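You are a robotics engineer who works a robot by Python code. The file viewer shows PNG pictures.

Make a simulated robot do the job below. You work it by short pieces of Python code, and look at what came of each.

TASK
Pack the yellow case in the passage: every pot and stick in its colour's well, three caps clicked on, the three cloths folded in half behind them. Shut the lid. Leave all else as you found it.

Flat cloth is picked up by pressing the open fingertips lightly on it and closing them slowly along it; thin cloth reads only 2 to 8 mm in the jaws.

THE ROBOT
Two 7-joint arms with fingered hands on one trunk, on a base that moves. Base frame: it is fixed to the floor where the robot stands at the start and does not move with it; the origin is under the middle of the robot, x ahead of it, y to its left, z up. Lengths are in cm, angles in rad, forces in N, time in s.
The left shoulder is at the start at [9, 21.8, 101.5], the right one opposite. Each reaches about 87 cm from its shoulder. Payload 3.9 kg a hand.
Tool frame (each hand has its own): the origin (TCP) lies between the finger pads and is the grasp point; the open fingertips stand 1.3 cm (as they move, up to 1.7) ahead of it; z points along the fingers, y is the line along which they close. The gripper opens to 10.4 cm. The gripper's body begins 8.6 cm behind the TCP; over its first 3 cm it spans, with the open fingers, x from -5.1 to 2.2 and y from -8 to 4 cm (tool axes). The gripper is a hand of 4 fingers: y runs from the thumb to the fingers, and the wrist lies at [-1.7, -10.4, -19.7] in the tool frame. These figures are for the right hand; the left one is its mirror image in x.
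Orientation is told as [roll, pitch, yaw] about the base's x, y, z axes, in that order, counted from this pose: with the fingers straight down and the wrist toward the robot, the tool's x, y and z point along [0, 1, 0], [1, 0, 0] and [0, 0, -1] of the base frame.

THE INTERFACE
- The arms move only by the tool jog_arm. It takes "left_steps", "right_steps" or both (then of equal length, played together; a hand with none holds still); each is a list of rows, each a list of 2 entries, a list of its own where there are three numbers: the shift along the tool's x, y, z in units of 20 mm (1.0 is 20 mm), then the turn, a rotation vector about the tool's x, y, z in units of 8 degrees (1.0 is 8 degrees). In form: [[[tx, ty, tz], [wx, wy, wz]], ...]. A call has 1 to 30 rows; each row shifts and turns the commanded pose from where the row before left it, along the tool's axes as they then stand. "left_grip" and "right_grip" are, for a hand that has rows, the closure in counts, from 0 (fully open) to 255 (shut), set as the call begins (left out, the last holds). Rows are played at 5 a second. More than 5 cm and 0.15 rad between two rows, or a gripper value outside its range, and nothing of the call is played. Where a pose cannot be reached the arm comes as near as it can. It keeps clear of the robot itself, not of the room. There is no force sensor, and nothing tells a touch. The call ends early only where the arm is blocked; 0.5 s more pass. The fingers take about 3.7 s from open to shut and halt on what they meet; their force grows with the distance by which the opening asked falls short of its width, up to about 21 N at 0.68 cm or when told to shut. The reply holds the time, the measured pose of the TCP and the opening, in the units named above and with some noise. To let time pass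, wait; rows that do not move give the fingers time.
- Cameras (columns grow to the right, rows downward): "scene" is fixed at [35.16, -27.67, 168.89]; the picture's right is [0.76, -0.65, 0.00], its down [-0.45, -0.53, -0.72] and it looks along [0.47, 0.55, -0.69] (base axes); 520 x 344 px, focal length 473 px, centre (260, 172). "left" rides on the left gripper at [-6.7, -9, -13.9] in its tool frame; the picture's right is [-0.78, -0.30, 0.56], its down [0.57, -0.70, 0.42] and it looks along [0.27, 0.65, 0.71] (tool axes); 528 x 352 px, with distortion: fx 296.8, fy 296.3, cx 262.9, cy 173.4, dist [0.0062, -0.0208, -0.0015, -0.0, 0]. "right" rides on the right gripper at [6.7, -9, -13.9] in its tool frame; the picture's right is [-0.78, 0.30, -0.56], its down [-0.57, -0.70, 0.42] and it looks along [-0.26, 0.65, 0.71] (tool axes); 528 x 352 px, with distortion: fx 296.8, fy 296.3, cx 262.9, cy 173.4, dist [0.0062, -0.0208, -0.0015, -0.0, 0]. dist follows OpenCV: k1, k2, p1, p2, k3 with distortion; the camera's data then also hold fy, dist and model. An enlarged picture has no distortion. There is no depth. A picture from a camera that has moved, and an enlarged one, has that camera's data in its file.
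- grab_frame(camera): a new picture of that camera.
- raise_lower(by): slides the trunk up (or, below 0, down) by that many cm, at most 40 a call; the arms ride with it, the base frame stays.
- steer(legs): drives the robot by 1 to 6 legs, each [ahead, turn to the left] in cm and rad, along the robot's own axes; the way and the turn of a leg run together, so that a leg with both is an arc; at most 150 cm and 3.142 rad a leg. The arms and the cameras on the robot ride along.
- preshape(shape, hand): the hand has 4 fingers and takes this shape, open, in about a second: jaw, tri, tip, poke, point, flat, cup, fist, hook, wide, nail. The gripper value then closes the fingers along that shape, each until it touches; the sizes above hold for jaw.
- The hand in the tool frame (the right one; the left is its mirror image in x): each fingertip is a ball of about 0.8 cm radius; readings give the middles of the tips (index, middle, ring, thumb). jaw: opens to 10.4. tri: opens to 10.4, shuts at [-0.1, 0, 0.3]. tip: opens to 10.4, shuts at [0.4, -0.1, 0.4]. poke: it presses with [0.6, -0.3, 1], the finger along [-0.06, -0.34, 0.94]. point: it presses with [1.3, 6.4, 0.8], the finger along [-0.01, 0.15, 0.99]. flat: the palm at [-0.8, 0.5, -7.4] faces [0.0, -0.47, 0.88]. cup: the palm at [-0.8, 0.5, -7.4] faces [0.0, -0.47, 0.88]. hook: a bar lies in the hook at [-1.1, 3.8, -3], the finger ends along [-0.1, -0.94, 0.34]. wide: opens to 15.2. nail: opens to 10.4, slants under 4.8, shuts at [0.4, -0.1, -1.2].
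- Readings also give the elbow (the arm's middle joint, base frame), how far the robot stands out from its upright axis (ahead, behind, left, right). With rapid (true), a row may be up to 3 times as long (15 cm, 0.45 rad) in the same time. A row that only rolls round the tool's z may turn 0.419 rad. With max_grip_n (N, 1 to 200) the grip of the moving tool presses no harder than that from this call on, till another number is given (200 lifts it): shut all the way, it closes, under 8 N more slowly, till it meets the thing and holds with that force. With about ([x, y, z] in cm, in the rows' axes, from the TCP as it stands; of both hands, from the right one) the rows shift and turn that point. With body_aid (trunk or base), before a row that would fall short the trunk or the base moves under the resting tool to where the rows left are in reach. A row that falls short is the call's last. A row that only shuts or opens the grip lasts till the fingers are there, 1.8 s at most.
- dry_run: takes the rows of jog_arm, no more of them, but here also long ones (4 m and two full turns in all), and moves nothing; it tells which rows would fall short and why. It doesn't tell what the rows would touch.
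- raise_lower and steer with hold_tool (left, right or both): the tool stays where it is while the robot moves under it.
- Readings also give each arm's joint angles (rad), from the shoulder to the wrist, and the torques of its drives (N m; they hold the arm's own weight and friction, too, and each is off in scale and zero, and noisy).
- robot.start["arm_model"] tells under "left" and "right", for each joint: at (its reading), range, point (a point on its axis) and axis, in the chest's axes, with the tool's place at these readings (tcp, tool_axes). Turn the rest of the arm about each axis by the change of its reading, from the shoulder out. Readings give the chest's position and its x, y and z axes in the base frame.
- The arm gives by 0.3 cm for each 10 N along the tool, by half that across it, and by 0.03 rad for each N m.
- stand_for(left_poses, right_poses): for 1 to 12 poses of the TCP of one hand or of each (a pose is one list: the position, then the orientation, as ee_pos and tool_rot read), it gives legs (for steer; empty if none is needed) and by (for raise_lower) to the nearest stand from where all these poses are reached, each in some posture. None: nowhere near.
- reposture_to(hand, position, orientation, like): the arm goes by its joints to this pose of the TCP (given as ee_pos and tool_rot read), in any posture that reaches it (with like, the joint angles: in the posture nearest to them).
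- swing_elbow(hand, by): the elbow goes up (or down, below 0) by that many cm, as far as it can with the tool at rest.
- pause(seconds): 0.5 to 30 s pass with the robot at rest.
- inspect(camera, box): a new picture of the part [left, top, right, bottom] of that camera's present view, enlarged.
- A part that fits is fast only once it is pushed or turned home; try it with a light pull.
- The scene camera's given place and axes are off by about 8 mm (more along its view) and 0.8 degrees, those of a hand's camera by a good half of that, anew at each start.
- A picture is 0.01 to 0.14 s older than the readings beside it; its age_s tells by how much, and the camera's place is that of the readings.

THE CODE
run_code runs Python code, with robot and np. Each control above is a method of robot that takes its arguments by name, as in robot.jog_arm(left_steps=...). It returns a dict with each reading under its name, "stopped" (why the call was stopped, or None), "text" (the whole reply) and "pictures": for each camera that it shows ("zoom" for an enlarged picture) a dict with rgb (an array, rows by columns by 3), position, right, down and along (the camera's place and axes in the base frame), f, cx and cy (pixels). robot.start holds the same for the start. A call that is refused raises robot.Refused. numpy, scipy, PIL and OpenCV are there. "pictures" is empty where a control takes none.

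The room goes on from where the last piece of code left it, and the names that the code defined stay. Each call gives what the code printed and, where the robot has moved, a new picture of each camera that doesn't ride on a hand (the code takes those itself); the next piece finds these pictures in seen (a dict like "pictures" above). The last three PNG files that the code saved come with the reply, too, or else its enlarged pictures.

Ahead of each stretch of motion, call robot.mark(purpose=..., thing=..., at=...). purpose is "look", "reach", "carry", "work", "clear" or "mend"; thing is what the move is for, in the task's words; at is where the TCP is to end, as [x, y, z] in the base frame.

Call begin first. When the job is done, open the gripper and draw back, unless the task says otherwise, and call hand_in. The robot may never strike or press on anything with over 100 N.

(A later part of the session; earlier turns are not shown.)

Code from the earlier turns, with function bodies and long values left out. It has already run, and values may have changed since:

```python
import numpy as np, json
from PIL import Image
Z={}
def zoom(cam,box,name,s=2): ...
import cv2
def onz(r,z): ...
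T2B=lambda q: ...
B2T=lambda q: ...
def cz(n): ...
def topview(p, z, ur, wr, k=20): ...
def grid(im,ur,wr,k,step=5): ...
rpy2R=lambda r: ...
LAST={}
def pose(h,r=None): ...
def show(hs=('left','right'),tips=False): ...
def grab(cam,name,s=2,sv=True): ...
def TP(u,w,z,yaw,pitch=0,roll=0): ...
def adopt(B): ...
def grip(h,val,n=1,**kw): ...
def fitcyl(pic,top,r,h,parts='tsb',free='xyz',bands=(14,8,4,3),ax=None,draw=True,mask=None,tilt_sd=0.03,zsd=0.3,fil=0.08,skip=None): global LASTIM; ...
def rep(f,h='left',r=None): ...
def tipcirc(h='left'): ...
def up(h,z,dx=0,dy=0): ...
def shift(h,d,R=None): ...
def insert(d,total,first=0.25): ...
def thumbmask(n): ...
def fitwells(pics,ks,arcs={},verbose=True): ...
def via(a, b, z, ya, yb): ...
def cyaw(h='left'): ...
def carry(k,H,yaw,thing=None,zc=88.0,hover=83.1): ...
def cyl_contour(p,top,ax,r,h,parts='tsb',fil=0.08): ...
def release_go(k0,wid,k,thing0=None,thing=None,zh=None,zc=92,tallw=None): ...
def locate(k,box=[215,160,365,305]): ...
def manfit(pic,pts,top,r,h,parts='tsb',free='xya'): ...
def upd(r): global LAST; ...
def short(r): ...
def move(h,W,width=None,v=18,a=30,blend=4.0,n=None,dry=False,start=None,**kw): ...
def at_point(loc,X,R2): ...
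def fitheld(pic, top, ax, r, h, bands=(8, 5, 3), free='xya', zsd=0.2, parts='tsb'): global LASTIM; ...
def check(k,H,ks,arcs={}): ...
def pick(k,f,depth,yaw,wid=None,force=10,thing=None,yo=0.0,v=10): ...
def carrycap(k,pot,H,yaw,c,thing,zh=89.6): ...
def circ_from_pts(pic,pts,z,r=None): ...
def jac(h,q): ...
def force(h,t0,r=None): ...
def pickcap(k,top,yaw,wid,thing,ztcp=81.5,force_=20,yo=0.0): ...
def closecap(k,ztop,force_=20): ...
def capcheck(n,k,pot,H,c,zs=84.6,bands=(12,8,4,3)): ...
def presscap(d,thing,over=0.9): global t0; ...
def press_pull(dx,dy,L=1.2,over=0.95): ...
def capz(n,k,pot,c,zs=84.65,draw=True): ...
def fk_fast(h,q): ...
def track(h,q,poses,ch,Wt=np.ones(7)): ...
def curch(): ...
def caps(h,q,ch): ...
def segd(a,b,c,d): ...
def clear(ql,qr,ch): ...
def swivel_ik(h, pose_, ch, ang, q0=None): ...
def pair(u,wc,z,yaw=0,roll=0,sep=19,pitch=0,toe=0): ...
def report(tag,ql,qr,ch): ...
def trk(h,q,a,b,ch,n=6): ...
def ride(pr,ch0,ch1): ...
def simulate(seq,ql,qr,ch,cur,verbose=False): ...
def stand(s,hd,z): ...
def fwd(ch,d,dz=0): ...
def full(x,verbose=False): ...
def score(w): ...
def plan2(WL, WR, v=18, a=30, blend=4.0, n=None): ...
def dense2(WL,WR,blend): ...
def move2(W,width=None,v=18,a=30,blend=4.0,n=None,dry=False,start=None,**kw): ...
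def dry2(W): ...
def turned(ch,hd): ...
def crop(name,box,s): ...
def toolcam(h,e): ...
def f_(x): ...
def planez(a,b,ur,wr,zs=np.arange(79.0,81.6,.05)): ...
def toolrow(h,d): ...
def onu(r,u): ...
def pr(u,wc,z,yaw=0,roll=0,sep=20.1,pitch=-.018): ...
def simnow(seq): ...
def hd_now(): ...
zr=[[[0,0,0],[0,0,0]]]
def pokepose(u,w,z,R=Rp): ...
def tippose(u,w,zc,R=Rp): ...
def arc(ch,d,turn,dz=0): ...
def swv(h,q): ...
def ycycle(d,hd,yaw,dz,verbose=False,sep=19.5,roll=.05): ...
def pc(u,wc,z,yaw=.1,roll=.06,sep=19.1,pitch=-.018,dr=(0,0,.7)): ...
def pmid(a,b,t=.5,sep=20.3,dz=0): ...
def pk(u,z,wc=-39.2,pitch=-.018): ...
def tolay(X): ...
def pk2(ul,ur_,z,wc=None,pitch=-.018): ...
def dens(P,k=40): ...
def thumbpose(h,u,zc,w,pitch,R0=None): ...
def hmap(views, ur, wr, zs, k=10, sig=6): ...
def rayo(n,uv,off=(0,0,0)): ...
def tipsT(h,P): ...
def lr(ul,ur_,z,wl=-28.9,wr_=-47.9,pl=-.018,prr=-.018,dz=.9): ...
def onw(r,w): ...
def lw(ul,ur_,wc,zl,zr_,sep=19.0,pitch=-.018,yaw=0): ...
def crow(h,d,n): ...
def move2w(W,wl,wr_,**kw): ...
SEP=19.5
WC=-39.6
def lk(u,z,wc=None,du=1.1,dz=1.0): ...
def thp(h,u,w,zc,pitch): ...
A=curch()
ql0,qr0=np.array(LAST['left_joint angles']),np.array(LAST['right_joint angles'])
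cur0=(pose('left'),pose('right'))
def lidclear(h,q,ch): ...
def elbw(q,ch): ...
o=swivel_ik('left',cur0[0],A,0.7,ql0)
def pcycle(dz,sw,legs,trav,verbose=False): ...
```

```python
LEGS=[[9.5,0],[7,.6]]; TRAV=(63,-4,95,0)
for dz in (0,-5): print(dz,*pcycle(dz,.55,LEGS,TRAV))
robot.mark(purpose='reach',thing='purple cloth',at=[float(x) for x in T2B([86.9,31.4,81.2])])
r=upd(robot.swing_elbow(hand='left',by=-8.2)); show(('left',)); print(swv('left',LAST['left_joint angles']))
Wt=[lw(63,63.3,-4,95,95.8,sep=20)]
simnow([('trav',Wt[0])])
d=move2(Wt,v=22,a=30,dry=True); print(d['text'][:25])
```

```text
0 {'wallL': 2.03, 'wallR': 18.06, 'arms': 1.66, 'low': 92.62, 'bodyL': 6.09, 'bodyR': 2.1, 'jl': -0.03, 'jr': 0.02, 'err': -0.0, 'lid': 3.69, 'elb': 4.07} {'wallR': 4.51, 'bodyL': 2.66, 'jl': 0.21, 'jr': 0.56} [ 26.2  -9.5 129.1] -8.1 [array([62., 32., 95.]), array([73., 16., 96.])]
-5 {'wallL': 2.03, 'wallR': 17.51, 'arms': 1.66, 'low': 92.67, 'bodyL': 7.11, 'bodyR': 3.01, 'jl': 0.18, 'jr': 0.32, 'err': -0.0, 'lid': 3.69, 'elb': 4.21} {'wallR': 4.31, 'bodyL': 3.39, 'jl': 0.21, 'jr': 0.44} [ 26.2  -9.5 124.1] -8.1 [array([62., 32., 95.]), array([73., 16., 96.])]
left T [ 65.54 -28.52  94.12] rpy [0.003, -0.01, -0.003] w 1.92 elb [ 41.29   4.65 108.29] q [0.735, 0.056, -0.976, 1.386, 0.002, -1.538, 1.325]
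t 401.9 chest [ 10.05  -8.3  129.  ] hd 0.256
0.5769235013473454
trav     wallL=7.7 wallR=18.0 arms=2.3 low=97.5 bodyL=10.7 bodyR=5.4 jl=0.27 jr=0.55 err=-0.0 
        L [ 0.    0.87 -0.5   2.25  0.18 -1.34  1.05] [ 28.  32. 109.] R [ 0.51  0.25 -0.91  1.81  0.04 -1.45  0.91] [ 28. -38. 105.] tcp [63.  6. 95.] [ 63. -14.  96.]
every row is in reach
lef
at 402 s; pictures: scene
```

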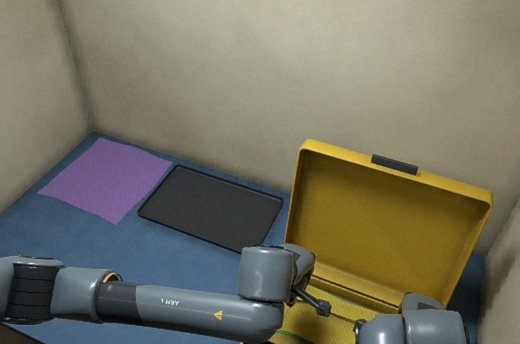

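```python
r=move2([lw(63,63.3,-4,96.5,97.3,sep=20)],width=5.0,v=22,a=30); show(); print(swv('left',LAST['left_joint angles']))
ql,qr=np.array(LAST['left_joint angles']),np.array(LAST['right_joint angles']); ch=curch(); ASTART=ch
for d,t in LEGS:
    c0=ch
    for f in np.linspace(.25,1,4):
        ch=arc(c0,d*f,t*f); print(B2T(ch[0]).round(1),round(lidclear('right',qr,ch),1),round(elbw(ql,ch),1),round(clear(ql,qr,ch)['wallL'][0],1))
ch2=fwd(ch,0,-6); cur=ride((pose('left'),pose('right')),curch(),ch2)
P=lambda z,u=86.9,wc=31.4: pc(u,wc,z,sep=19.3)
simnow([('go',ch2),('mid',pmid(cur,P(88),.5,20)),('pre',P(88)),('down',P(81)),('up',P(94,83,29))])
```

```text
left T [63.06  6.01 96.45] rpy [-0.004, -0.024, 0.0] w 4.76 elb [ 28.85  33.06 110.3 ] q [0.021, 0.911, -0.497, 2.278, 0.209, -1.354, 1.07]
right T [ 63.44 -13.99  97.09] rpy [-0.005, -0.022, -0.003] w 4.78 elb [ 28.65 -38.27 105.39] q [0.531, 0.251, -0.906, 1.826, 0.056, -1.484, 0.911]
t 404.8 chest [ 10.08  -8.23 129.08] hd 0.256
0.949709644699274
[ 12.4  -8.7 129.1] 10.2 7.5 7.5
[ 14.7  -9.2 129.1] 8.0 8.0 8.0
[ 17.1  -9.7 129.1] 5.8 8.5 8.5
[ 19.4 -10.1 129.1] 3.8 9.0 9.0
[ 21.1 -10.3 129.1] 9.8 6.8 6.8
[ 22.9 -10.3 129.1] 17.0 5.4 5.4
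[ 24.6 -10.  129.1] 21.0 4.8 4.8
[ 26.3  -9.4 129.1] 18.4 4.9 4.9
go       wallL=4.9 wallR=30.9 arms=2.2 low=91.9 bodyL=10.9 bodyR=5.4 jl=0.24 jr=0.52 err=0.0 
        L [ 0.02  0.91 -0.5   2.28  0.21 -1.35  1.07] [ 18.  35. 104.] R [ 0.53  0.25 -0.91  1.83  0.06 -1.48  0.91] [ 59. -24.  99.] tcp [62. 32. 90.] [74. 16. 91.]
mid      wallL=3.4 wallR=31.0 arms=2.3 low=93.7 bodyL=10.1 bodyR=4.6 jl=0.31 jr=0.53 err=-0.0 
        L [ 0.41  0.83 -0.6   1.81  0.47 -1.13  0.72] [ 29.  37. 106.] R [ 0.65  0.15 -0.84  1.52  0.02 -1.44  1.07] [ 60. -20. 101.] tcp [74. 37. 89.] [80. 18. 90.]
pre      wallL=2.0 wallR=31.2 arms=1.8 low=97.9 bodyL=8.3 bodyR=3.4 jl=0.60 jr=0.40 err=-0.0 
        L [ 0.84  0.61 -0.74  1.1   0.8  -0.88  0.2 ] [ 42.  34. 110.] R [ 0.86  0.   -0.79  1.06  0.02 -1.34  1.28] [ 61. -13. 105.] tcp [87. 41. 88.] [87. 22. 89.]
down     wallL=2.0 wallR=31.2 arms=1.8 low=92.7 bodyL=7.5 bodyR=3.0 jl=0.39 jr=0.35 err=-0.0 
        L [ 0.84  0.51 -0.78  0.89  0.8  -0.72  0.14] [ 43.  31. 108.] R [ 0.84 -0.04 -0.86  0.85 -0.01 -1.15  1.36] [ 60. -12. 105.] tcp [87. 41. 81.] [87. 22. 82.]
up       wallL=3.5 wallR=31.1 arms=1.9 low=96.1 bodyL=9.3 bodyR=3.9 jl=0.53 jr=0.39 err=-0.0 
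        L [ 0.74  0.76 -0.66  1.48  0.76 -1.07  0.34] [ 37.  37. 110.] R [ 0.78  0.06 -0.75  1.4  -0.02 -1.59  1.23] [ 61. -15. 104.] tcp [83. 39. 94.] [83. 19. 95.]
at 405 s; pictures: scene
```

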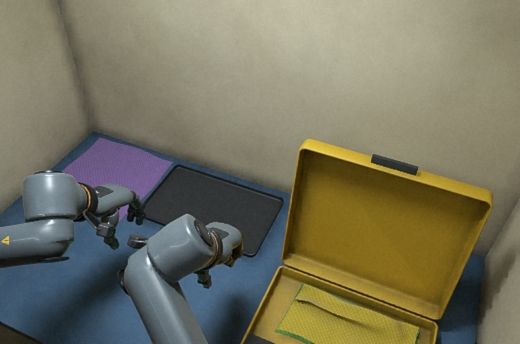

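```python
r=upd(robot.steer(legs=LEGS)); show(); print(hd_now(), r['text'][:120])
if not r.get('stopped'):
    r=upd(robot.raise_lower(by=-6)); show()
grab('left','l_p1'); grab('right','r_p1'); grab('scene','s_p1',sv=False)
ur,wr=(70,104),(12,50)
Image.fromarray(np.hstack([grid(topview(cz(n),z,ur,wr,14),ur,wr,14) for n,z in [('l_p1',79.65),('r_p1',80.5),('s_p1',79.9)]])).save('tv.png')
```

```text
left T [62.1  32.19 96.44] rpy [-0.004, -0.025, 0.601] w 4.76 elb [ 18.54  35.23 110.31] q [0.019, 0.911, -0.496, 2.279, 0.208, -1.356, 1.07]
right T [73.71 15.95 97.15] rpy [-0.005, -0.019, 0.595] w 4.78 elb [ 58.66 -23.71 105.51] q [0.532, 0.248, -0.904, 1.824, 0.059, -1.487, 0.909]
t 407.9 chest [ 26.43  -9.42 129.09] hd 0.855
0.3983152008671846 t: 407.9
left_ee_pos: [41.52, 56.29, 96.44]
left_tool_rot: [-0.004, -0.025, 1.058]
left_width: 4.76
left_shape: tri
left
left T [62.08 32.14 90.53] rpy [-0.002, -0.025, 0.601] w 4.76 elb [ 18.54  35.23 104.3 ] q [0.021, 0.911, -0.496, 2.279, 0.208, -1.356, 1.07]
right T [73.69 15.99 91.23] rpy [-0.005, -0.019, 0.597] w 4.78 elb [ 58.68 -23.63  99.48] q [0.534, 0.246, -0.904, 1.822, 0.059, -1.485, 0.908]
t 409.2 chest [ 26.4   -9.48 123.13] hd 0.856
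at 409 s; pictures: scene, l_p1.png, r_p1.png, tv.png
```

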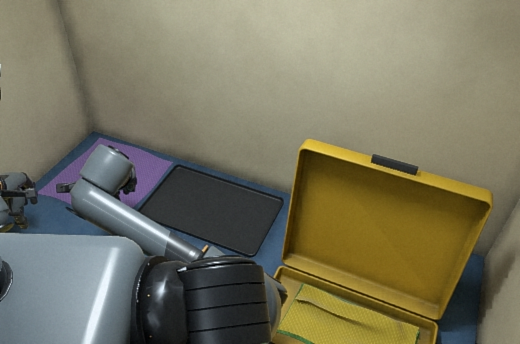

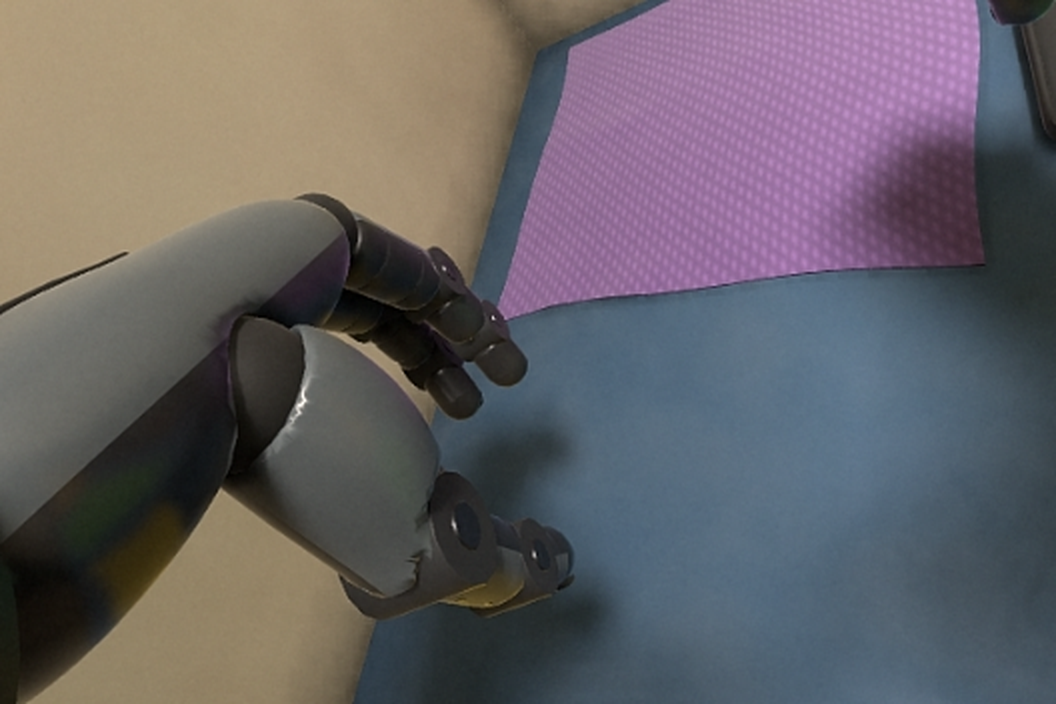

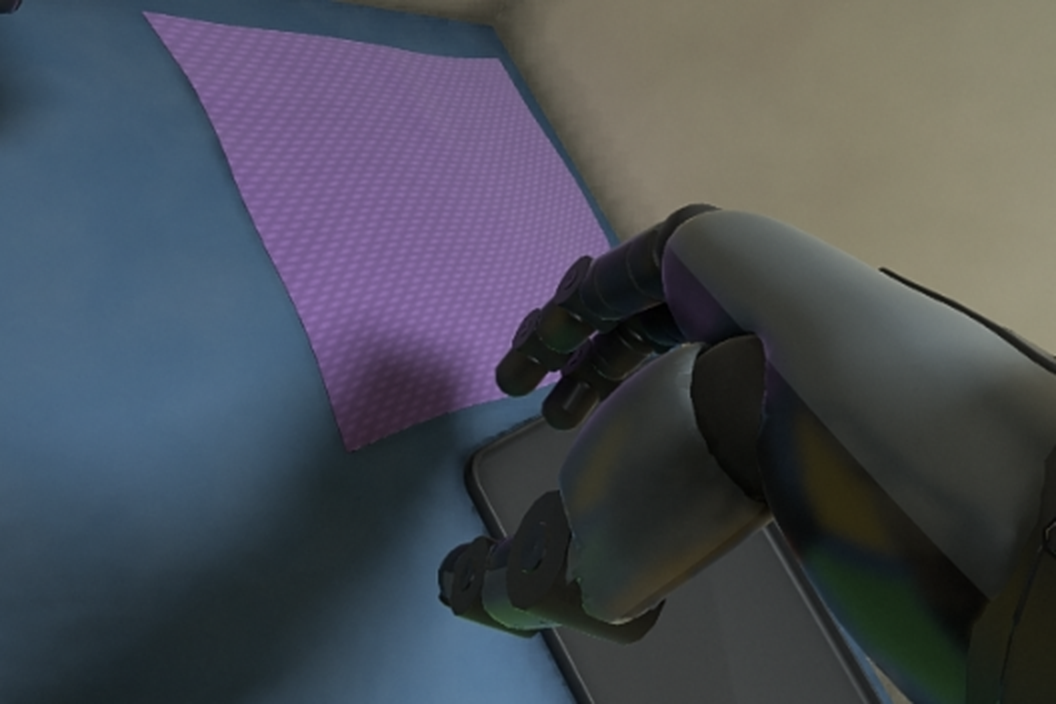

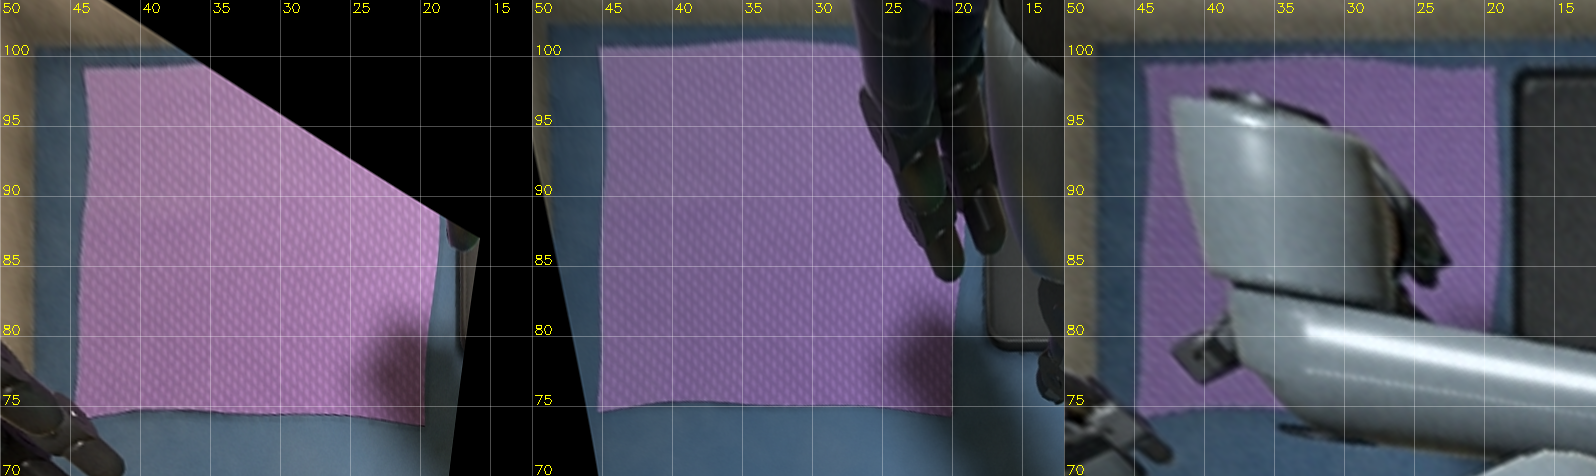

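```python
cur=(pose('left'),pose('right'))
P=lambda z,u=86.9,wc=31.15: pc(u,wc,z,sep=19.3,pitch=-.008,dr=(.4,0,.8))
Wp=[pmid(cur,P(88),.5,20),P(88)]
simnow([('mid',Wp[0]),('pre',Wp[1]),('down',P(81))])
d=move2(Wp,v=16,a=22,dry=True); print(d['text'][:25])
if d['text'].startswith('every'):
    r=move2(Wp,v=16,a=22); show()
    grab('left','l_p2'); grab('right','r_p2')
    r=move2([P(83.2)],v=8,a=15); show(tips=True)
    grab('left','l_p3',sv=False); grab('right','r_p3',sv=False)
    for a in [((88,96),(31,38)),((84,91),(32,38))]: print('L',planez('l_p2','l_p3',*a))
    for a in [((90,98),(26,33)),((86,93),(26,32))]: print('R',planez('r_p2','r_p3',*a))
```

```text
mid      wallL=3.5 wallR=31.0 arms=2.3 low=93.8 bodyL=10.1 bodyR=4.6 jl=0.30 jr=0.53 err=-0.0 
        L [ 0.41  0.83 -0.6   1.81  0.47 -1.13  0.72] [ 29.  37. 106.] R [ 0.65  0.15 -0.83  1.51  0.03 -1.44  1.07] [ 60. -19. 101.] tcp [74. 37. 89.] [81. 18. 90.]
pre      wallL=2.3 wallR=31.2 arms=1.8 low=98.0 bodyL=8.3 bodyR=3.5 jl=0.61 jr=0.41 err=-0.0 
        L [ 0.84  0.61 -0.74  1.11  0.8  -0.9   0.21] [ 42.  34. 110.] R [ 0.87  0.01 -0.78  1.05  0.03 -1.34  1.27] [ 61. -13. 106.] tcp [87. 41. 88.] [87. 21. 89.]
down     wallL=2.3 wallR=31.2 arms=1.8 low=93.0 bodyL=7.5 bodyR=3.0 jl=0.39 jr=0.35 err=-0.0 
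        L [ 0.84  0.51 -0.78  0.89  0.8  -0.73  0.15] [ 43.  31. 108.] R [ 0.85 -0.04 -0.85  0.85  0.   -1.15  1.35] [ 60. -12. 105.] tcp [87. 41. 81.] [87. 21. 82.]
every row is in reach
lef
left T [86.88 40.85 87.92] rpy [0.057, -0.01, 0.105] w 4.76 elb [ 41.74  33.61 109.3 ] q [0.838, 0.609, -0.723, 1.11, 0.791, -0.897, 0.208]
right T [87.28 21.47 88.78] rpy [0.058, -0.007, 0.1] w 4.78 elb [ 63.25 -14.37 106.92] q [0.932, 0.099, -0.934, 1.089, 0.183, -1.34, 1.367]
t 412.4 chest [ 26.39  -9.48 123.07] hd 0.856
left T [86.91 40.8  83.22] rpy [0.065, -0.009, 0.096] w 4.76 elb [ 42.55  32.13 108.22] q [0.829, 0.541, -0.754, 0.977, 0.782, -0.792, 0.162]
   tips [[-1.03, 3.34, 0.41], [1.11, 3.34, 0.42], [3.03, -0.73, -5.33], [-0.01, -3.36, 0.28]] tq [16.37, 6.72, 6.39, 6.29, -1.09, 0.7, 0.02]
right T [87.33 21.49 83.92] rpy [0.058, -0.007, 0.1] w 4.78 elb [ 62.02 -13.67 106.09] q [0.904, 0.056, -0.976, 0.958, 0.152, -1.22, 1.403]
   tips [[0.99, 3.32, 0.42], [-1.1, 3.29, 0.38], [-2.92, -0.62, -5.41], [-0.02, -3.39, 0.39]] tq [20.33, -1.7, 2.98, 8.05, -1.7, 0.29, -0.05]
t 414.1 chest [ 26.41  -9.47 123.07] hd 0.856
L [(np.float64(79.65), np.float64(0.98))]
L [(np.float64(79.6), np.float64(0.98))]
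R [(np.float64(80.6), np.float64(0.81))]
R [(np.float64(80.4), np.float64(0.89))]
at 414 s; pictures: scene, l_p2.png, r_p2.png
```

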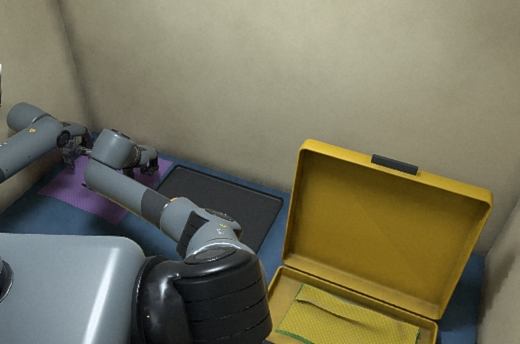

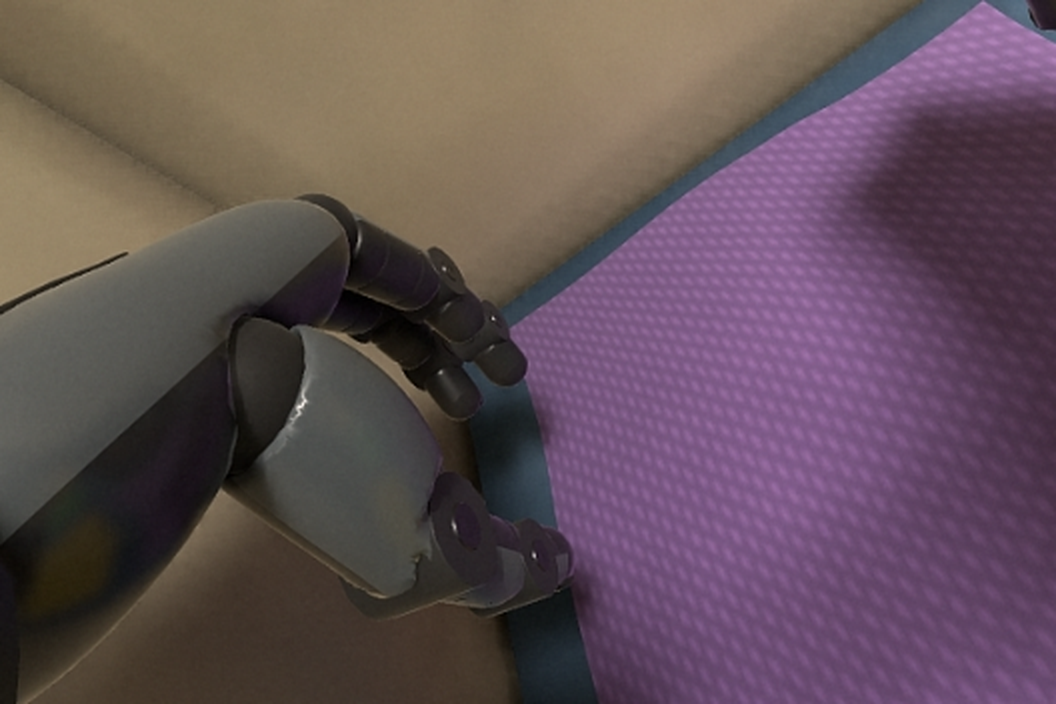

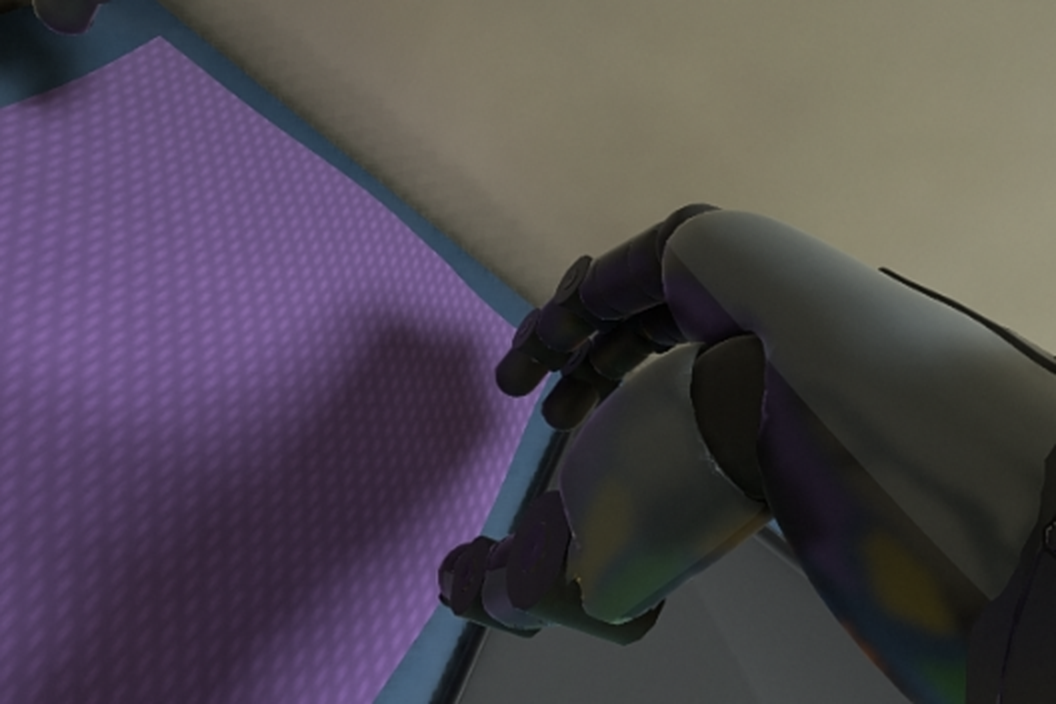

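```python
ur,wr=(80,103),(15,49)
ims=[]
for n,z,h in [('l_p2',79.63,'left'),('r_p2',80.55,'right'),('l_p3',79.63,'left'),('r_p3',80.55,'right')]:
    im=grid(topview(cz(n),z,ur,wr,18),ur,wr,18); p,R=pose(h)
    for i in (0,1,3):
        x=B2T(p+R@LAST[h+'_fingertips'][i]); cv2.circle(im,(int((wr[1]-x[1])*18),int((ur[1]-x[0])*18)),14,(255,0,0),1)
    ims.append(im)
Image.fromarray(np.vstack([np.hstack(ims[:2]),np.hstack(ims[2:])])).save('tv.png')
print('near right',[B2T(onz(rayo('r_p1',uv),80.45)).round(2) for uv in [(346,451),(325,385)]],'near left',[B2T(onz(rayo('l_p1',uv),79.63)).round(2) for uv in [(550,307),(985,264),(930,265)]])
```

```text
near right [array([74.28, 20.12, 80.45]), array([74.75, 23.31, 80.45])] near left [array([74.65, 40.39, 79.63]), array([73.61, 19.68, 79.63]), array([73.92, 21.47, 79.63])]
at 414 s; pictures: tv.png
```

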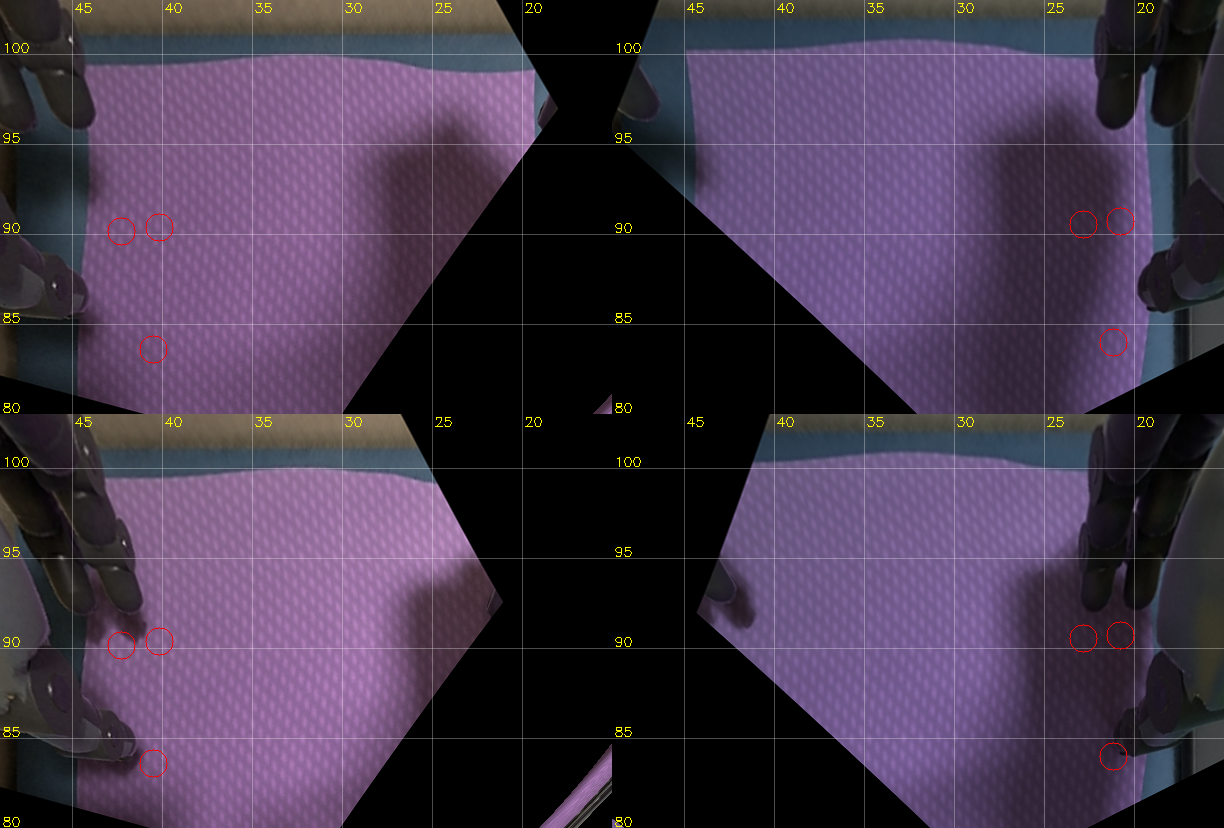

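```python
def pp(z,dz=.72): return (TP(87.0,40.8,z,.1,-.005,.03),TP(87.15,21.5,z+dz,.08,-.016,.02))
r=move2([pp(81.6)],v=4,a=10)
TL0,TR0=np.array(LAST['left_joint torques']),np.array(LAST['right_joint torques'])
r=move2([pp(80.75)],v=1.5,a=8)
show(tips=True); print(force('left',TL0),force('right',TR0))
grab('left','l_p4'); grab('right','r_p4')
```

```text
left T [86.91 40.73 81.08] rpy [0.031, -0.005, 0.103] w 4.92 elb [ 43.53  30.98 108.1 ] q [0.845, 0.494, -0.754, 0.866, 0.836, -0.742, 0.106]
   tips [[-1.07, 3.11, 0.44], [1.11, 3.34, 0.42], [3.03, -0.73, -5.33], [-0.01, -3.36, 0.28]] tq [14.66, 5.98, 4.58, 5.82, -0.6, 0.41, 0.02]
right T [87.16 21.46 81.88] rpy [0.021, -0.021, 0.08] w 5.04 elb [ 61.18 -12.26 106.29] q [0.92, 0.002, -1.011, 0.838, 0.131, -1.187, 1.436]
   tips [[0.99, 3.32, 0.42], [-1.1, 3.29, 0.38], [-2.92, -0.62, -5.41], [0.01, -3.45, 0.21]] tq [14.54, -1.93, 1.54, 6.52, -0.32, 0.2, 0.09]
t 417.0 chest [ 26.27  -9.54 123.07] hd 0.856
[-0.32  0.86  3.64] [ 0.63 -1.57  9.18]
at 417 s; pictures: scene, l_p4.png, r_p4.png
```

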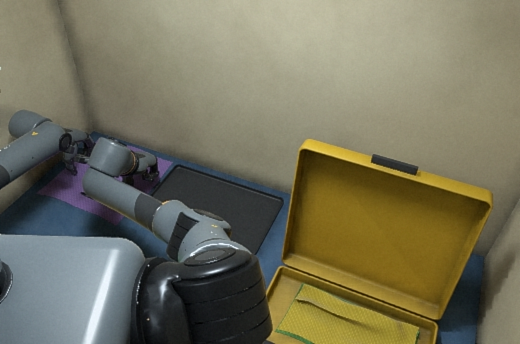

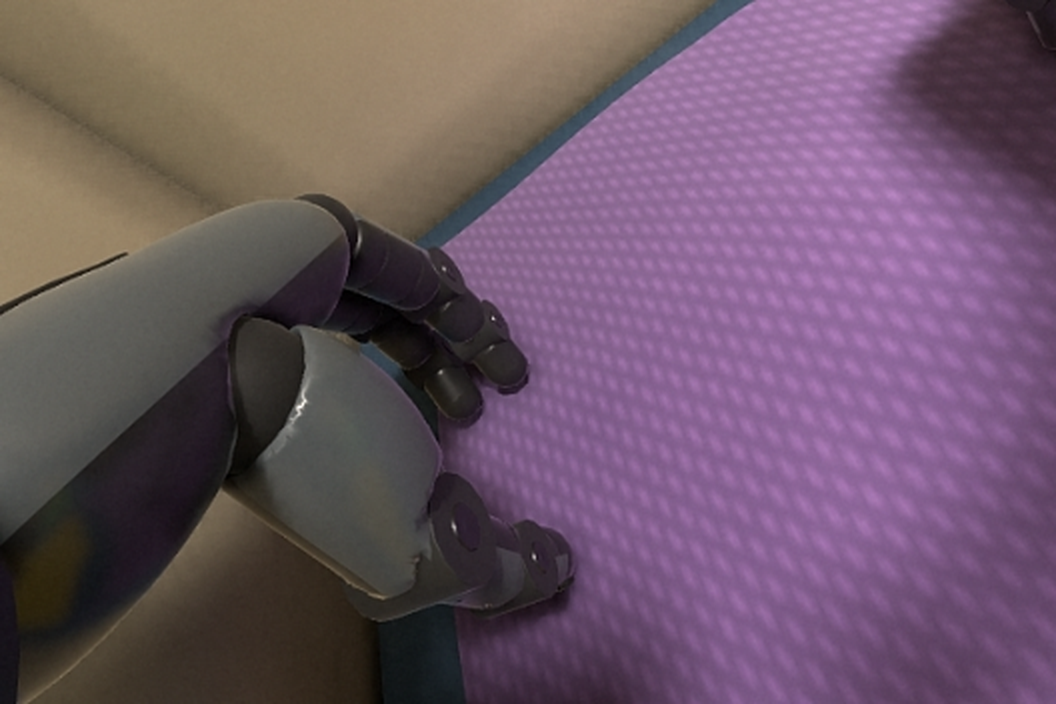

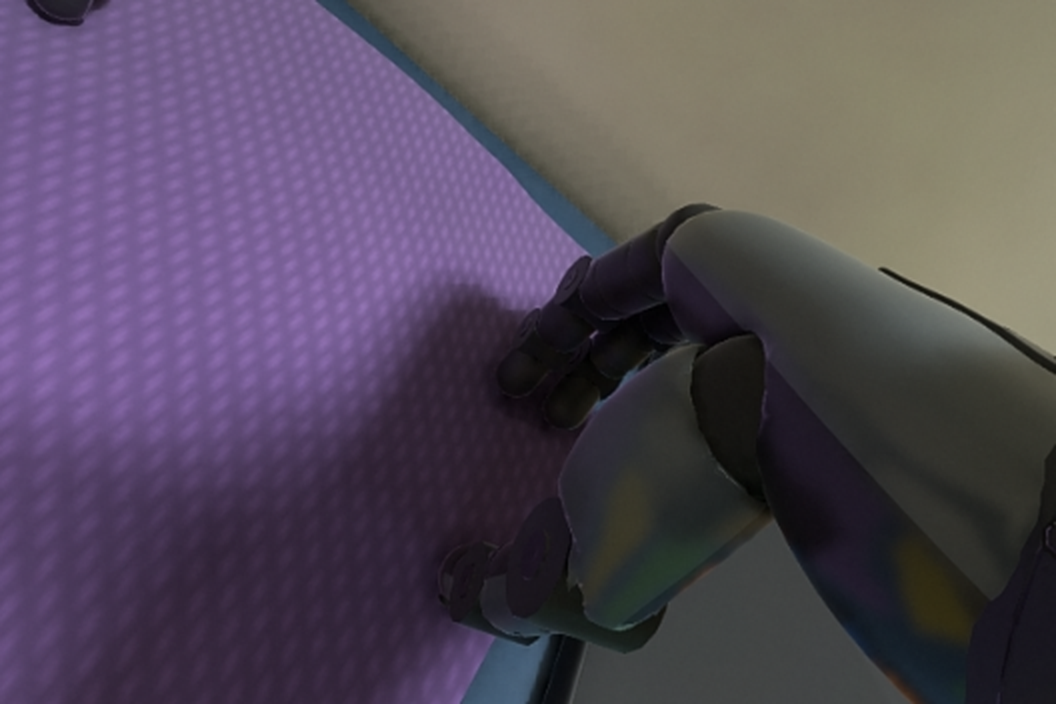

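```python
def tilt(h,dp,dz):
    p,R=pose(h); e=np.array(LAST[h+'_tool_rot']); return (p+[0,0,dz],rpy2R(e+[0,dp,0]))
r=move2([(tilt('left',-.008,-.12),tilt('right',.014,0.03))],v=1.5,a=8,n=2)
show(tips=True); print(force('left',TL0),force('right',TR0))
robot.mark(purpose='work',thing='purple cloth',at=[float(x) for x in T2B([87,31.2,81.1])])
r=upd(robot.jog_arm(left_steps=zr*14,right_steps=zr*14,left_grip=255,right_grip=255))
show(tips=True); print(force('left',TL0),force('right',TR0))
grab('left','l_p5'); grab('right','r_p5'); grab('scene','s_p5',sv=False)
ur,wr=(72,103),(15,49)
Image.fromarray(np.hstack([grid(topview(cz(n),z,ur,wr,15),ur,wr,15) for n,z in [('l_p5',79.63),('r_p5',80.55),('s_p5',79.9)]])).save('tv.png')
```

```text
left T [86.92 40.72 81.08] rpy [0.03, -0.007, 0.102] w 5.04 elb [ 43.44  31.03 108.1 ] q [0.843, 0.494, -0.752, 0.867, 0.841, -0.738, 0.101]
   tips [[-1.0, 3.37, 0.41], [1.11, 3.34, 0.42], [3.03, -0.73, -5.33], [0.06, -3.42, 0.28]] tq [14.24, 5.01, 4.1, 5.12, -0.33, 0.46, 0.0]
right T [87.16 21.45 81.93] rpy [0.023, -0.012, 0.082] w 5.04 elb [ 61.24 -12.29 106.27] q [0.923, 0.002, -1.005, 0.838, 0.14, -1.187, 1.428]
   tips [[0.99, 3.32, 0.42], [-1.1, 3.29, 0.38], [-2.92, -0.62, -5.41], [-0.03, -3.41, 0.3]] tq [14.94, -2.09, 1.31, 6.86, -0.12, 0.14, 0.08]
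t 417.9 chest [ 26.25  -9.55 123.06] hd 0.856
[-2.02  1.09  6.08] [ 1.7  -1.24  8.49]
left T [87.   40.63 80.93] rpy [0.026, -0.016, 0.101] w 0.26 elb [ 43.34  31.06 107.9 ] q [0.838, 0.496, -0.75, 0.873, 0.838, -0.728, 0.103]
   tips [[-0.68, 0.66, 0.28], [1.12, -0.94, -0.22], [2.96, -0.44, -6.36], [-0.24, -0.25, -0.19]] tq [14.65, 7.24, 5.13, 5.32, -0.99, 0.51, -0.03]
right T [87.11 21.51 81.87] rpy [0.026, -0.009, 0.084] w 1.02 elb [ 61.24 -12.29 106.27] q [0.92, 0.003, -1.004, 0.841, 0.141, -1.185, 1.428]
   tips [[0.61, 0.57, 0.3], [-1.1, 2.09, 0.18], [-2.99, -0.74, -6.03], [-0.15, 0.13, -0.21]] tq [15.69, -0.13, 1.77, 5.16, -0.62, -0.2, -0.14]
t 421.2 chest [ 26.29  -9.53 123.06] hd 0.856
[-1.05 -1.18  3.82] [-0.93  0.42  7.9 ]
at 421 s; pictures: scene, l_p5.png, r_p5.png, tv.png
```

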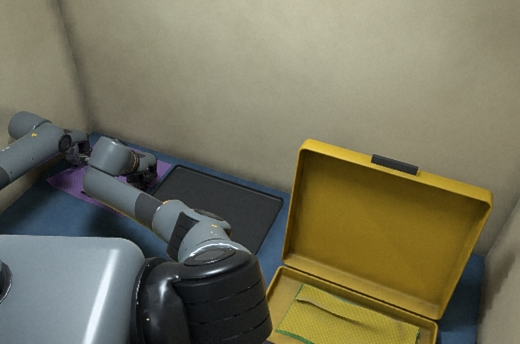

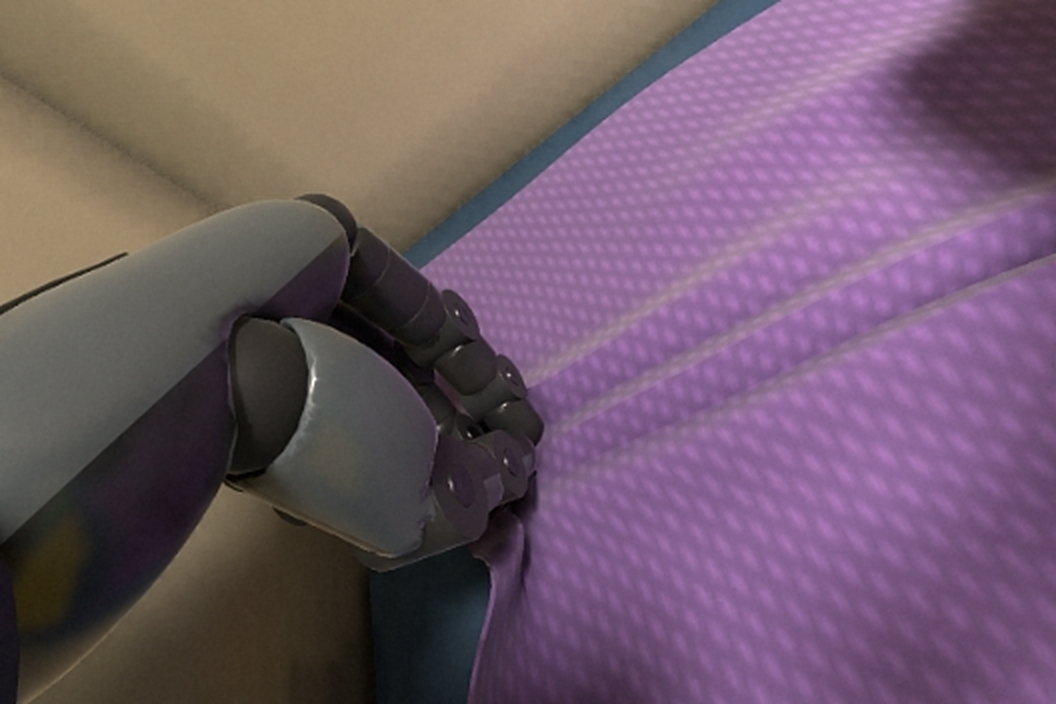

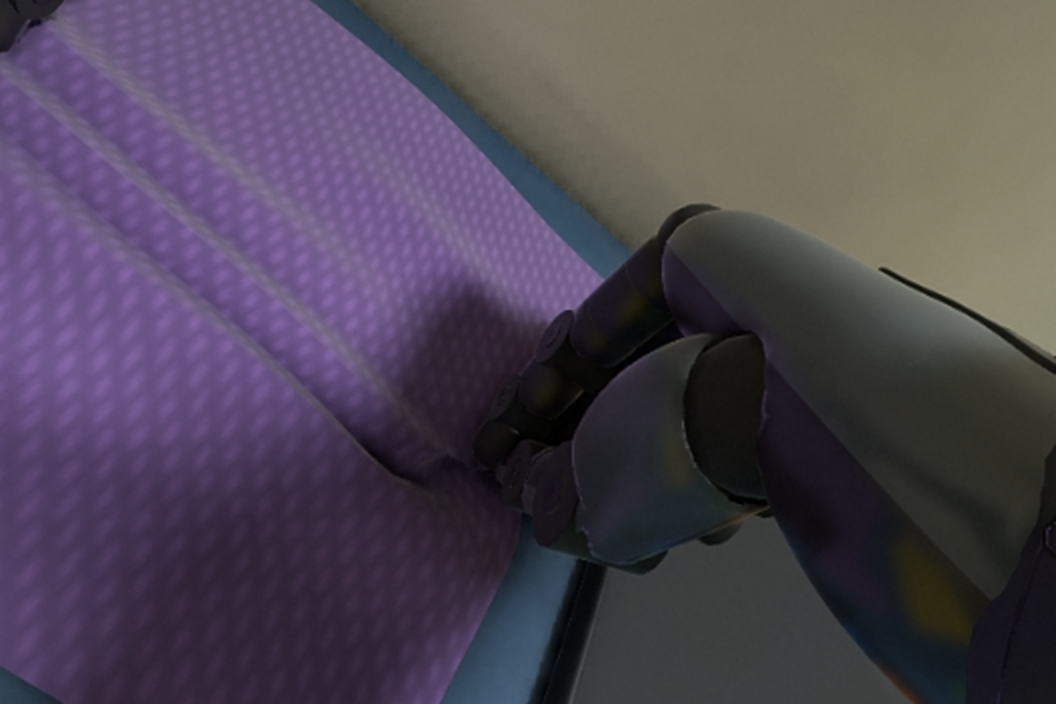

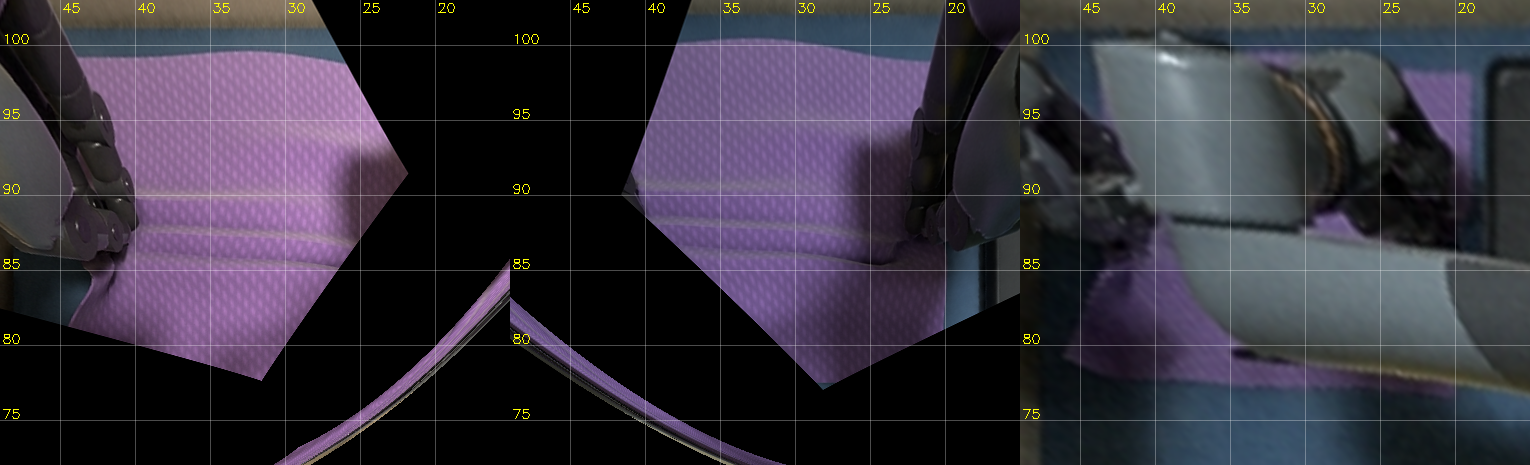

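```python
import inspect as _i
print(WC,SEP)
show()
```

```text
-39.6 19.5
left T [87.   40.63 80.93] rpy [0.026, -0.016, 0.101] w 0.26 elb [ 43.34  31.06 107.9 ] q [0.838, 0.496, -0.75, 0.873, 0.838, -0.728, 0.103]
right T [87.11 21.51 81.87] rpy [0.026, -0.009, 0.084] w 1.02 elb [ 61.24 -12.29 106.27] q [0.92, 0.003, -1.004, 0.841, 0.141, -1.185, 1.428]
t 421.2 chest [ 26.29  -9.53 123.06] hd 0.856
at 421 s; pictures: none, as the robot has not moved
```

```python
grab('left','l_p0');grab('right','r_p0');grab('scene','s_p0')
print(Z['s_p0']['position'])
print([ (k,v) for k,v in LAST.items() if k not in('text','pictures')])
```

```text
[ 35.16 -27.67 168.89]
[('stopped', None), ('t', 421.2), ('left_ee_pos', [60.14, 74.85, 80.93]), ('left_tool_rot', [0.026, -0.016, 0.558]), ('left_width', 0.26), ('left_shape', 'tri'), ('left_fingertips', [[-0.68, 0.66, 0.28], [1.12, -0.94, -0.22], [2.96, -0.44, -6.36], [-0.24, -0.25, -0.19]]), ('left_joint angles', [0.838, 0.496, -0.75, 0.873, 0.838, -0.728, 0.103]), ('left_joint torques', [14.65, 7.24, 5.13, 5.32, -0.99, 0.51, -0.03]), ('left_elbow', [25.19, 47.0, 107.9]), ('right_ee_pos', [68.68, 57.74, 81.87]), ('right_tool_rot', [0.026, -0.009, 0.541]), ('right_width', 1.02), ('right_shape', 'tri'), ('right_fingertips', [[0.61, 0.57, 0.3], [-1.1, 2.09, 0.18], [-2.99, -0.74, -6.03], [-0.15, 0.13, -0.21]]), ('right_joint angles', [0.92, 0.003, -1.004, 0.841, 0.141, -1.185, 1.428]), ('right_joint torques', [15.69, -0.13, 1.77, 5.16, -0.62, -0.2, -0.14]), ('right_elbow', [60.38, 16.0, 106.27]), ("left joints allow a turn about the tool's z of", [0.175, -0.175]), ("right joints allow a turn about the tool's z of", [0.349, -1.571]), ('trunk travel left (down, up)', [-68.4, 25.6]), ('robot x, y, heading', [27.5, 3.03, 0.852]), ('stands out',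 [80.0, 24.0, 38.0, 29.0]), ('chest position', [27.8, 3.05, 123.06]), ('chest axes', [[0.6558, 0.7549, 0.0011], [-0.7549, 0.6558, 0.0001], [-0.0007, -0.0009, 1.0]])]
at 421 s; pictures: l_p0.png, r_p0.png, s_p0.png
```

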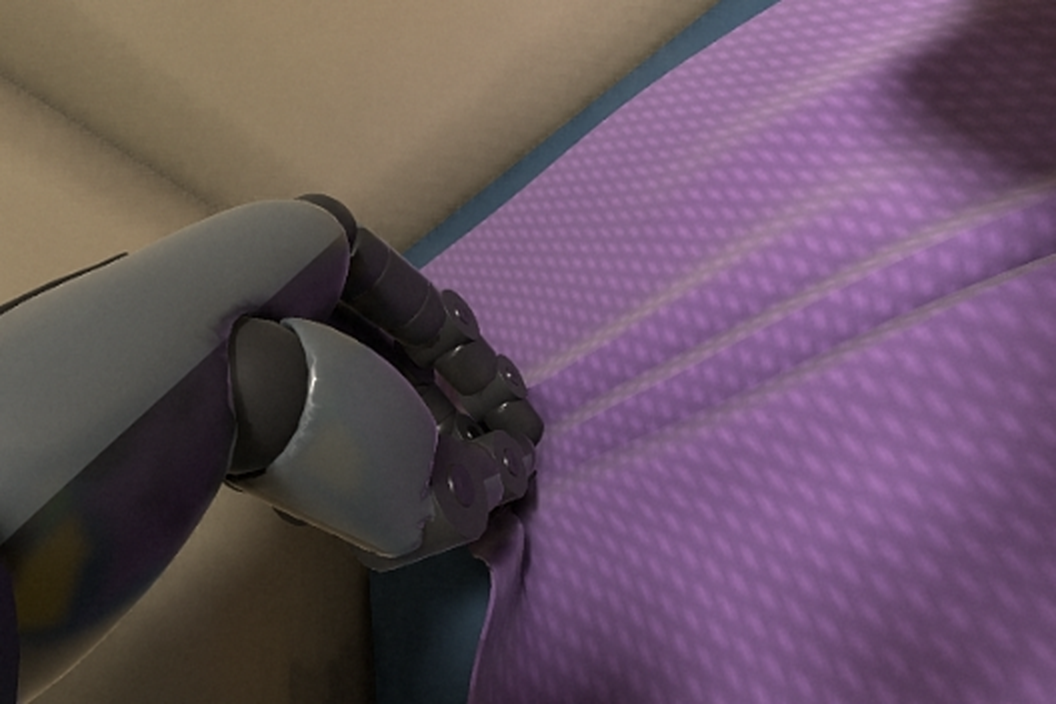

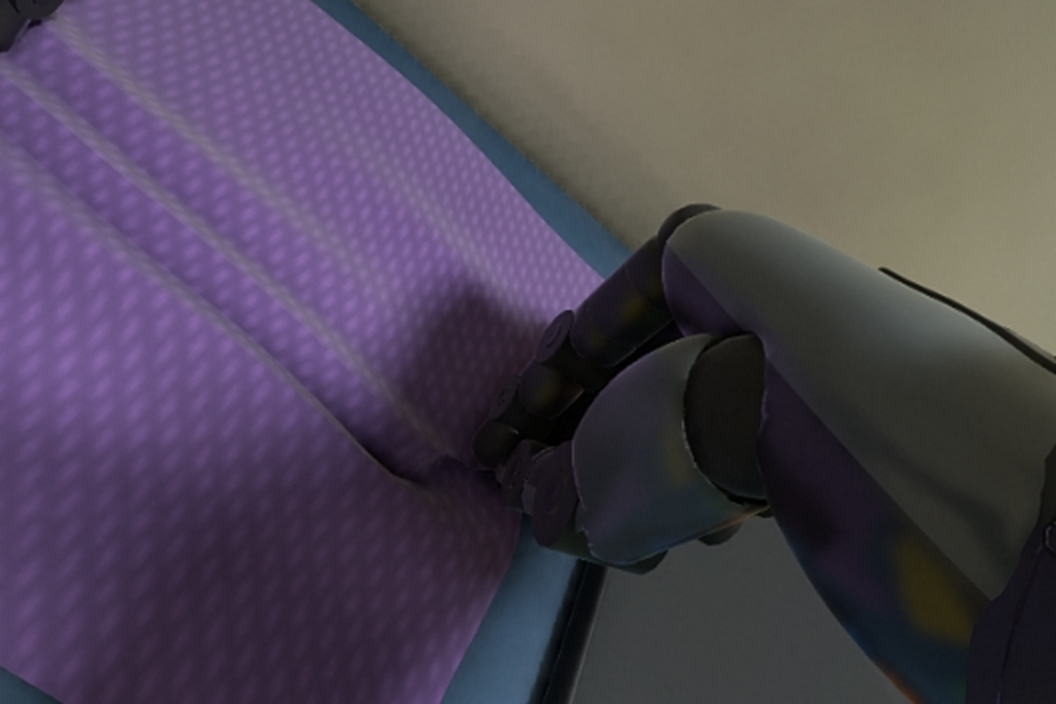

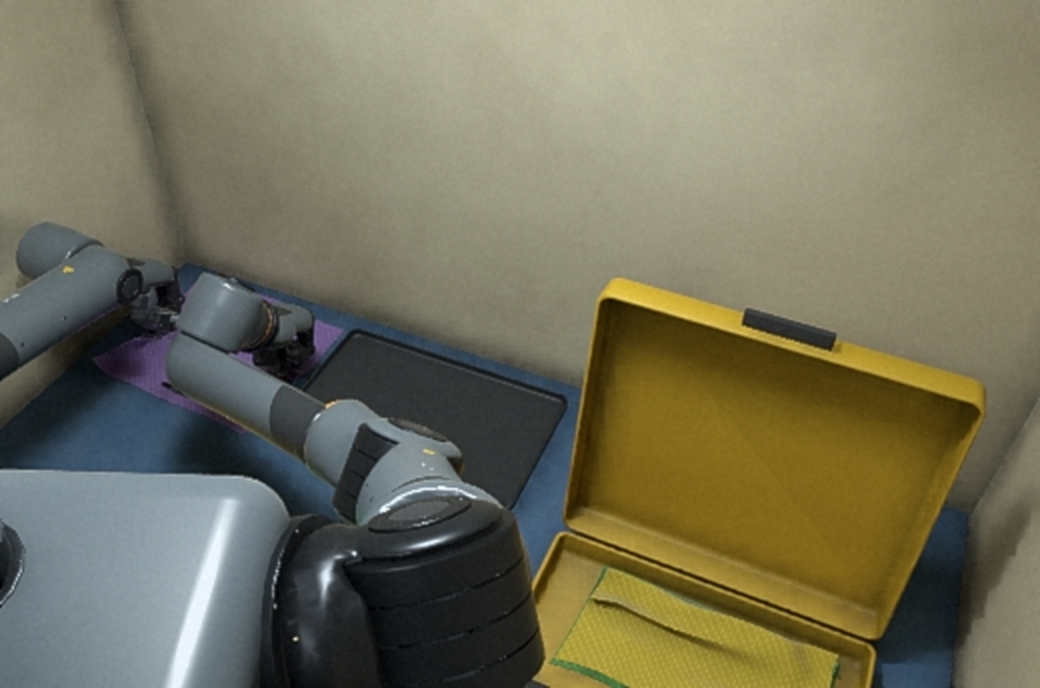

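```python
robot.mark(purpose='carry',thing='purple cloth',at=T2B([86.3,40.4,85.2]).tolist())
a=(pose('left'),pose('right'))
W=[((a[0][0]+T2B([-.6,-.2,4.2]),a[0][1]),(a[1][0]+T2B([-.6,-.1,4.1]),a[1][1]))]
move2(W,v=4,a=6)
show(tips=True)
grab('left','l_p1');grab('right','r_p1');zoom('scene',[30,110,200,222],'s_p1')
```

```text
left T [86.39 40.61 84.85] rpy [0.026, -0.012, 0.102] w 0.2 elb [ 41.61  32.93 108.29] q [0.805, 0.578, -0.714, 1.059, 0.805, -0.838, 0.171]
   tips [[-0.73, 0.69, 0.26], [1.17, -0.71, -0.25], [2.96, -0.49, -6.4], [-0.19, -0.16, -0.19]] tq [16.38, 7.44, 6.83, 5.96, -1.0, 0.68, -0.02]
right T [86.58 21.34 85.56] rpy [0.022, -0.004, 0.081] w 0.04 elb [ 62.31 -13.58 106.5 ] q [0.92, 0.058, -0.977, 1.004, 0.159, -1.311, 1.403]
   tips [[0.74, 0.24, 0.31], [-1.12, 1.49, 0.03], [-2.96, -0.54, -6.38], [-0.39, 0.5, -0.12]] tq [19.49, -0.6, 3.06, 8.19, -1.88, 0.26, -0.01]
t 423.6 chest [ 26.41  -9.47 123.11] hd 0.856
at 424 s; pictures: scene, l_p1.png, r_p1.png, s_p1.png
```

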